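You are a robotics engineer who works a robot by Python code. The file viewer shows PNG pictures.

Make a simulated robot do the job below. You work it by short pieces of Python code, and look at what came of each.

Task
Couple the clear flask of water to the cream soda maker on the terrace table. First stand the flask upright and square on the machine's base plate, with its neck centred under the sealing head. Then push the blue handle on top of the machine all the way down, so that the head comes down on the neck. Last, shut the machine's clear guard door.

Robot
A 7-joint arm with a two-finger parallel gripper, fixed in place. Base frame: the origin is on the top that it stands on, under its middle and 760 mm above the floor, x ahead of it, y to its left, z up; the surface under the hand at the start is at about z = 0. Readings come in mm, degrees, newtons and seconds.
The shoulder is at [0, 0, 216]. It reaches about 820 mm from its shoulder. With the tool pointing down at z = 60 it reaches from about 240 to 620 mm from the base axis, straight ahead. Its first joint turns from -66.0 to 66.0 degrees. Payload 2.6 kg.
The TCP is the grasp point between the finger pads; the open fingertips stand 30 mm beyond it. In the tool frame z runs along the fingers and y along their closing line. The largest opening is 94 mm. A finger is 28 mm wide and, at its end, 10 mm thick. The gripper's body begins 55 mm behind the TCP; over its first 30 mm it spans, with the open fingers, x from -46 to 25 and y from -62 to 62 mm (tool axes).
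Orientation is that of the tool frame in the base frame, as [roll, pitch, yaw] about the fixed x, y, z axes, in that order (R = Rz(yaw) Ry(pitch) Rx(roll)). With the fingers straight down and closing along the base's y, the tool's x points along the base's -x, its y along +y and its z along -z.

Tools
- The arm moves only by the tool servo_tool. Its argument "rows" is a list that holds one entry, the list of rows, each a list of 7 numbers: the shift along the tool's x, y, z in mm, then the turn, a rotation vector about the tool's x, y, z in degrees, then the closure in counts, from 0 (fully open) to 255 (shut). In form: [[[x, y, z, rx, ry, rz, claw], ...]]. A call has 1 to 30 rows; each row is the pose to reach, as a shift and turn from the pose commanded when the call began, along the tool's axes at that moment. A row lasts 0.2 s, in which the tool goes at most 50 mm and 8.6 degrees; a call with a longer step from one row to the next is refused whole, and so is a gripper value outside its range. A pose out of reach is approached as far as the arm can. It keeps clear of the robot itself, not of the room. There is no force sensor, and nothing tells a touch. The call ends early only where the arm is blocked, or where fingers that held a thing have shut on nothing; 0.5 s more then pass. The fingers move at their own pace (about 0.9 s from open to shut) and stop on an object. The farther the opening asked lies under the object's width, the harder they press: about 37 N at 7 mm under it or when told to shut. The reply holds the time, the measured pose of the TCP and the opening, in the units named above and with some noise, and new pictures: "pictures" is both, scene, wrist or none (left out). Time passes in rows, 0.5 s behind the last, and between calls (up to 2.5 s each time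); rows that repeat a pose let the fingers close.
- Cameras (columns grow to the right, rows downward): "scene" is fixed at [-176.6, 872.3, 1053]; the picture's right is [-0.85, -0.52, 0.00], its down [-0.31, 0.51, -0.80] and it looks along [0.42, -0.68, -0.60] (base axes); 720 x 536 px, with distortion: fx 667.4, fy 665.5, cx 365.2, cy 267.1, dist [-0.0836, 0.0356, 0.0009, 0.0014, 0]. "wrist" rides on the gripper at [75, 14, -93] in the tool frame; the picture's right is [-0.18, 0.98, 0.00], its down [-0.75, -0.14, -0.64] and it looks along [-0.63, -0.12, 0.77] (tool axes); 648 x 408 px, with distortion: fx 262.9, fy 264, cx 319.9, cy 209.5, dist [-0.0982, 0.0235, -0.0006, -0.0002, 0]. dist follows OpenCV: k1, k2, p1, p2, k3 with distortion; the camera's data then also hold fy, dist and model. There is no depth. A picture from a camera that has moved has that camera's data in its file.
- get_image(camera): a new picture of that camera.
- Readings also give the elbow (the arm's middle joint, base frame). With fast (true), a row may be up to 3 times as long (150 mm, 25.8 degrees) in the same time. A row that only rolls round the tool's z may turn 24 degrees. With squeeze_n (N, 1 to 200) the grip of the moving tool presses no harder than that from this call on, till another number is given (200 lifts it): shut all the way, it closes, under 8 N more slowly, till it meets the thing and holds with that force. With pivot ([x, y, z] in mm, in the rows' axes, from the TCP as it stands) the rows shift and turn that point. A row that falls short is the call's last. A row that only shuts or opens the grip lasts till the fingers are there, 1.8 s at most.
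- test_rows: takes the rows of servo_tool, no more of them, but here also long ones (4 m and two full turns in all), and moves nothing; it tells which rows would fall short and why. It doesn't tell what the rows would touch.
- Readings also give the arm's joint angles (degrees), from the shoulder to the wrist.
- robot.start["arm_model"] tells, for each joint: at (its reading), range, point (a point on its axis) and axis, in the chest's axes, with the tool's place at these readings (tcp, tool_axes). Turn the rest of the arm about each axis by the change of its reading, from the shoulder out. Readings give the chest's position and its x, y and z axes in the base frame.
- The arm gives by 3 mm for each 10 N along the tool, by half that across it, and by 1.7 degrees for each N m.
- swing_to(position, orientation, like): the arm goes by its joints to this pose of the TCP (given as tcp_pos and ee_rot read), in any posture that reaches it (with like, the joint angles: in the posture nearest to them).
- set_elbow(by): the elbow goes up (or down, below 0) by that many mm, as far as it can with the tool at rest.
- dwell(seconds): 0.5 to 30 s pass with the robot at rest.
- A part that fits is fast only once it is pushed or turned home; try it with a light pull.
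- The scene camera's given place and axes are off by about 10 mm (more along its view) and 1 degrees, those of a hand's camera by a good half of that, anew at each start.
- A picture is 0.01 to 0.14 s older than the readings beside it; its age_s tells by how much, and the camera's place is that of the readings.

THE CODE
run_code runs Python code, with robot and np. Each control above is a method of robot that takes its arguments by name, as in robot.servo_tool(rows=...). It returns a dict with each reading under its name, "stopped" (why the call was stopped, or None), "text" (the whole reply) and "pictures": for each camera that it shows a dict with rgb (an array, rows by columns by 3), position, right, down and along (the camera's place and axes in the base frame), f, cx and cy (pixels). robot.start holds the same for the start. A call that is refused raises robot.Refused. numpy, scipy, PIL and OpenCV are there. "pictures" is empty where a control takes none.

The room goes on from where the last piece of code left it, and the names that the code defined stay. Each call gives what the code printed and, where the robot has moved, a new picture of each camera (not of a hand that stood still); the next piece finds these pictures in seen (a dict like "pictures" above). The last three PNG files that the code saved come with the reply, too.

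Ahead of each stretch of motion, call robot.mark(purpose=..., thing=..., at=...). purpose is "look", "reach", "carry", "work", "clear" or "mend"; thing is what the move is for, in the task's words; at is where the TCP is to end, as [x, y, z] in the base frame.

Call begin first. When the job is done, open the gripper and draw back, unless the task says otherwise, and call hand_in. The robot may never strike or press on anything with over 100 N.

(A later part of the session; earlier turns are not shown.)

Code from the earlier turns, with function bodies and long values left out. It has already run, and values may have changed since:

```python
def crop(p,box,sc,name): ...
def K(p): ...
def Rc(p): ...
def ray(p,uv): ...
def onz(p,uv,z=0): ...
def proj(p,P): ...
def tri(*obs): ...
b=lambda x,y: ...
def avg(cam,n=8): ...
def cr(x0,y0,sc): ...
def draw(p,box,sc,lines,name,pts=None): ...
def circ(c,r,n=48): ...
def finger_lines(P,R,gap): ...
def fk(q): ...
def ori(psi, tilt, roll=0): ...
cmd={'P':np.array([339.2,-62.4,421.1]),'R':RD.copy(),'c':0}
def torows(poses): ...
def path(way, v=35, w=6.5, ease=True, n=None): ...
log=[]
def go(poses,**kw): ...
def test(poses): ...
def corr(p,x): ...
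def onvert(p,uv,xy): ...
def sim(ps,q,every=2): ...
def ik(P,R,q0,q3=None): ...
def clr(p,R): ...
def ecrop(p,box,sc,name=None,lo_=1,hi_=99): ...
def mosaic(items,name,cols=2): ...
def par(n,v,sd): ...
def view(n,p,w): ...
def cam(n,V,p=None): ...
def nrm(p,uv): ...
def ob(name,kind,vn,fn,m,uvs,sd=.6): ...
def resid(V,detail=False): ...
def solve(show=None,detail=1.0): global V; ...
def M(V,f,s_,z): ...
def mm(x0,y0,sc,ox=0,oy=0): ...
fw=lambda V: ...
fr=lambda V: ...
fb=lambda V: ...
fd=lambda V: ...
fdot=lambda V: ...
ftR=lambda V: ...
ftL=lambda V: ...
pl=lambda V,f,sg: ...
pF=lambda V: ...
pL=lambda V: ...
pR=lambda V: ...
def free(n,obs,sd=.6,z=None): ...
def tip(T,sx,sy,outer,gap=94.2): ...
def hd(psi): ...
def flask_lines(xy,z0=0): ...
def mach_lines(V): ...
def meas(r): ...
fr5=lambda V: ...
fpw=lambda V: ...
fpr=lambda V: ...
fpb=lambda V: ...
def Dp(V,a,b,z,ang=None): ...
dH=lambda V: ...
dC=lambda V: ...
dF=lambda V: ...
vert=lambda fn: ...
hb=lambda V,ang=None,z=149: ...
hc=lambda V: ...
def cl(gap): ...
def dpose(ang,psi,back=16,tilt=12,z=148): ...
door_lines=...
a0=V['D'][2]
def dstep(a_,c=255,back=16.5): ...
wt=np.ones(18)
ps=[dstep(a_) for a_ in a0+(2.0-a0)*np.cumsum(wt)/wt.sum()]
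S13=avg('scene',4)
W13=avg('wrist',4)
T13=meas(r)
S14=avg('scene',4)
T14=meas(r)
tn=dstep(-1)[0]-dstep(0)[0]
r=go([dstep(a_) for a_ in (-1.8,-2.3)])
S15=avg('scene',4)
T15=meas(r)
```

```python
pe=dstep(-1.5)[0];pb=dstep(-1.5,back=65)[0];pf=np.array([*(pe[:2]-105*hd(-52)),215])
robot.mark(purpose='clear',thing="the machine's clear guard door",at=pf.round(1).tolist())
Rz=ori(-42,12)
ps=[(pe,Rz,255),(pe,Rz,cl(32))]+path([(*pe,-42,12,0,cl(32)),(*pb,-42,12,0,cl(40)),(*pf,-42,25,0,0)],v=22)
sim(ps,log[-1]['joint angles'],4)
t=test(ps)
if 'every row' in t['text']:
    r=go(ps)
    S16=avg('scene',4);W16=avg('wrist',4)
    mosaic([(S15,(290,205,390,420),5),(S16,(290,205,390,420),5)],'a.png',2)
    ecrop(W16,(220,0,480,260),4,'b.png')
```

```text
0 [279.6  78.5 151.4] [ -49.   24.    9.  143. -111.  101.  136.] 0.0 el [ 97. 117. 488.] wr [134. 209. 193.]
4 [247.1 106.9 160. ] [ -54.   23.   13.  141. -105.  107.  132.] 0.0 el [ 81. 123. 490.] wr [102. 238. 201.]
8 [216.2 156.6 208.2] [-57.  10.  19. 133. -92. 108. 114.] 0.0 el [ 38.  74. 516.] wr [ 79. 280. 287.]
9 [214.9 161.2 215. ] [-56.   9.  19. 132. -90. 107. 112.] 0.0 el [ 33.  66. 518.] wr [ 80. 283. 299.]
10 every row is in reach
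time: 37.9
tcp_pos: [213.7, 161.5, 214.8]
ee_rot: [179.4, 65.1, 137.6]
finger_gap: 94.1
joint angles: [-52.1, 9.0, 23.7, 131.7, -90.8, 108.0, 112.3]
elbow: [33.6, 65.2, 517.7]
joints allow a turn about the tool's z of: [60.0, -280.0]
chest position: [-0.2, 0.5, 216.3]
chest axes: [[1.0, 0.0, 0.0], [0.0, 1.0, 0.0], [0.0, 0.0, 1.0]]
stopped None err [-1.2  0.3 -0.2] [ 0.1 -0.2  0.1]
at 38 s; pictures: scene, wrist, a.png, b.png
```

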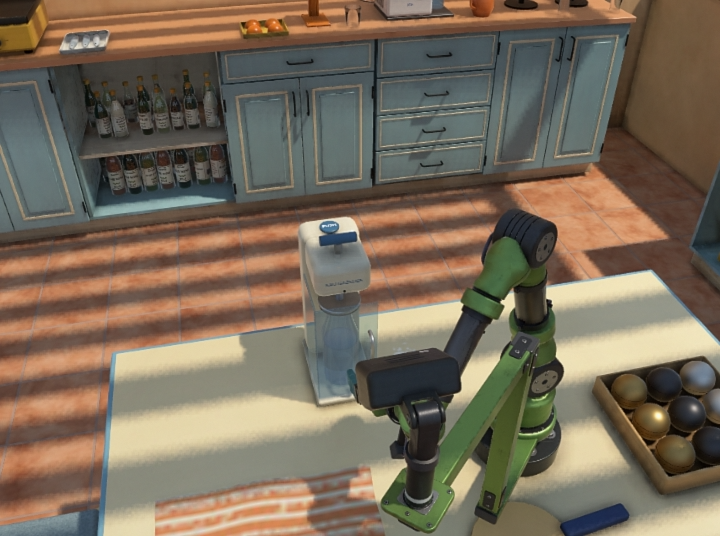

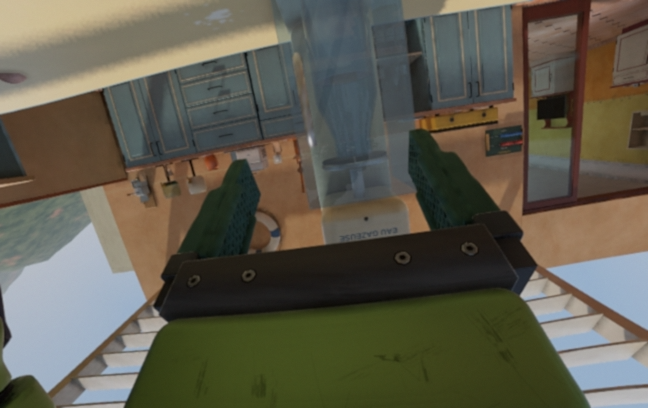

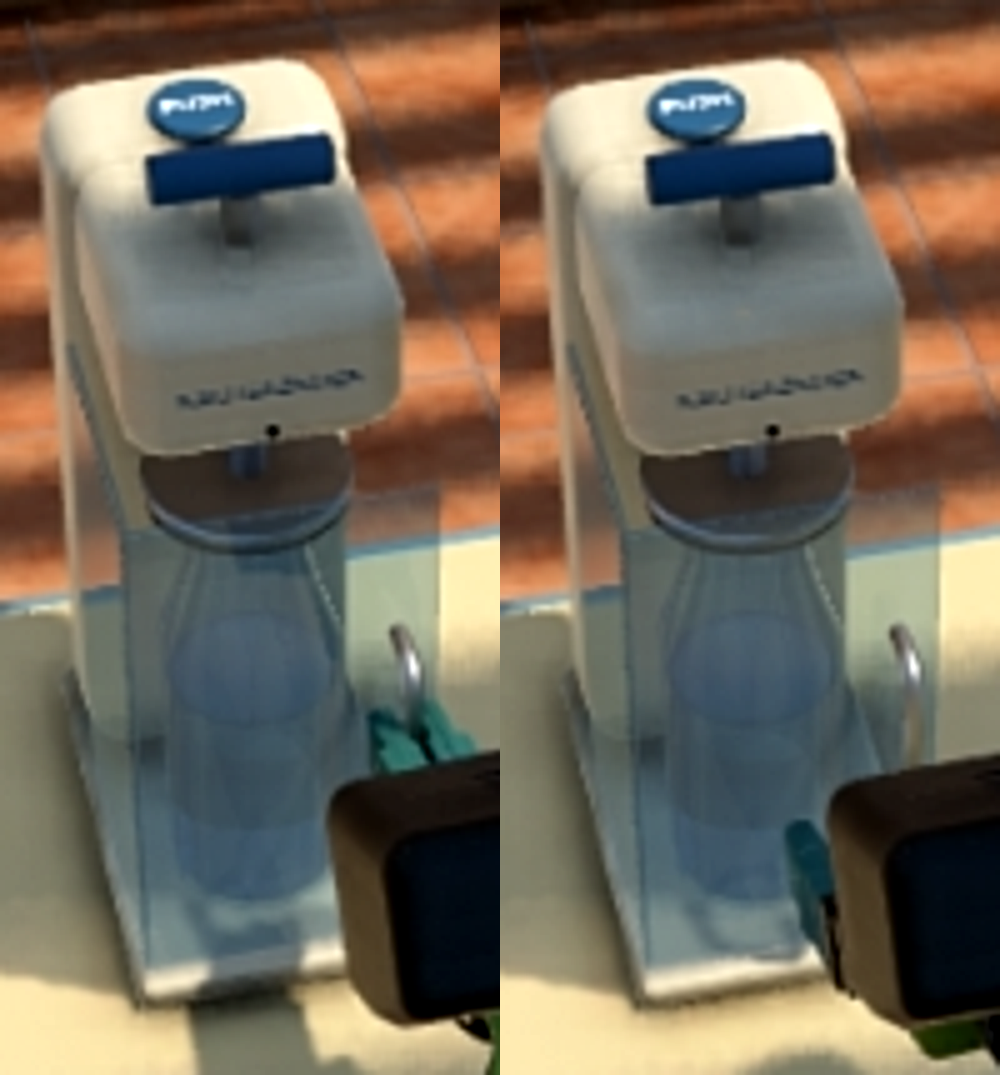

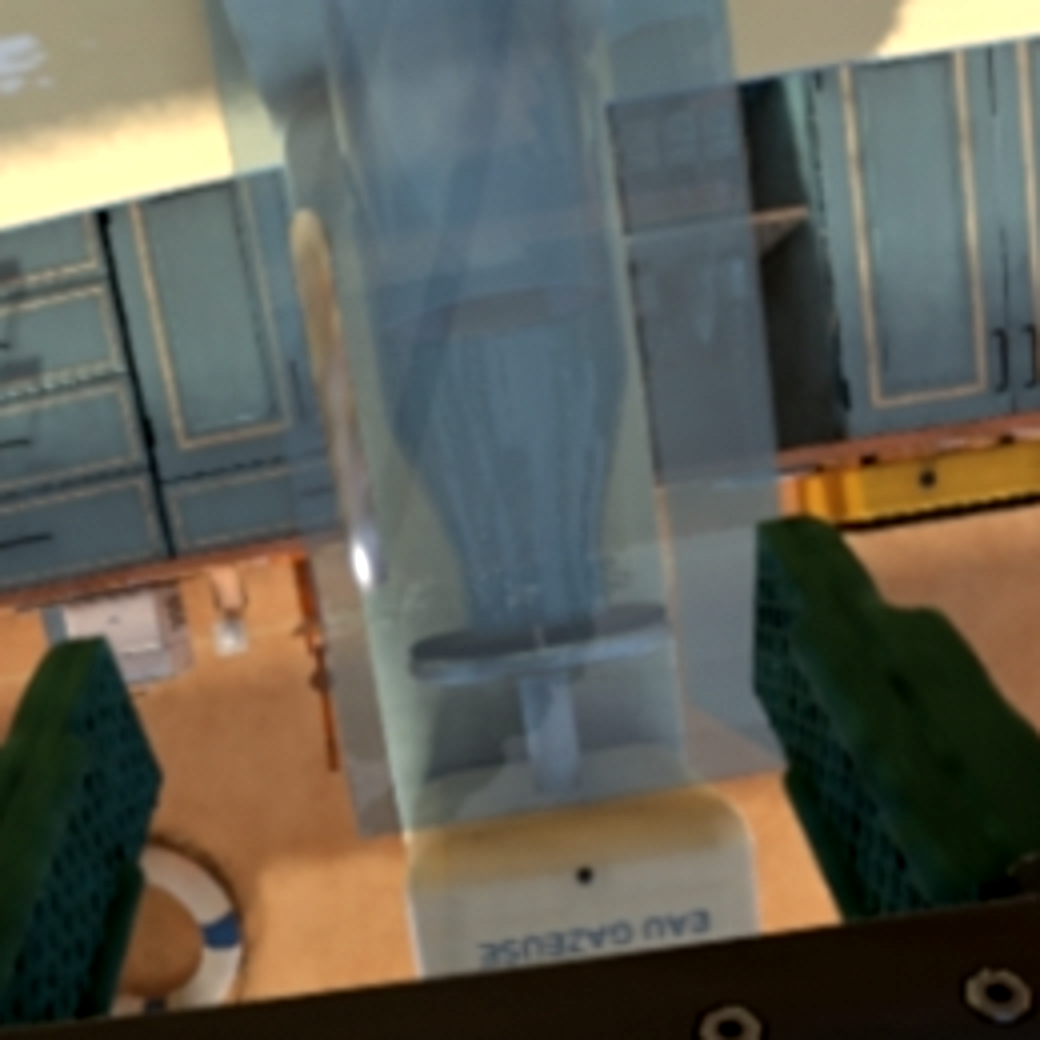

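Request:
hand_in()

```text
Handed in.
```

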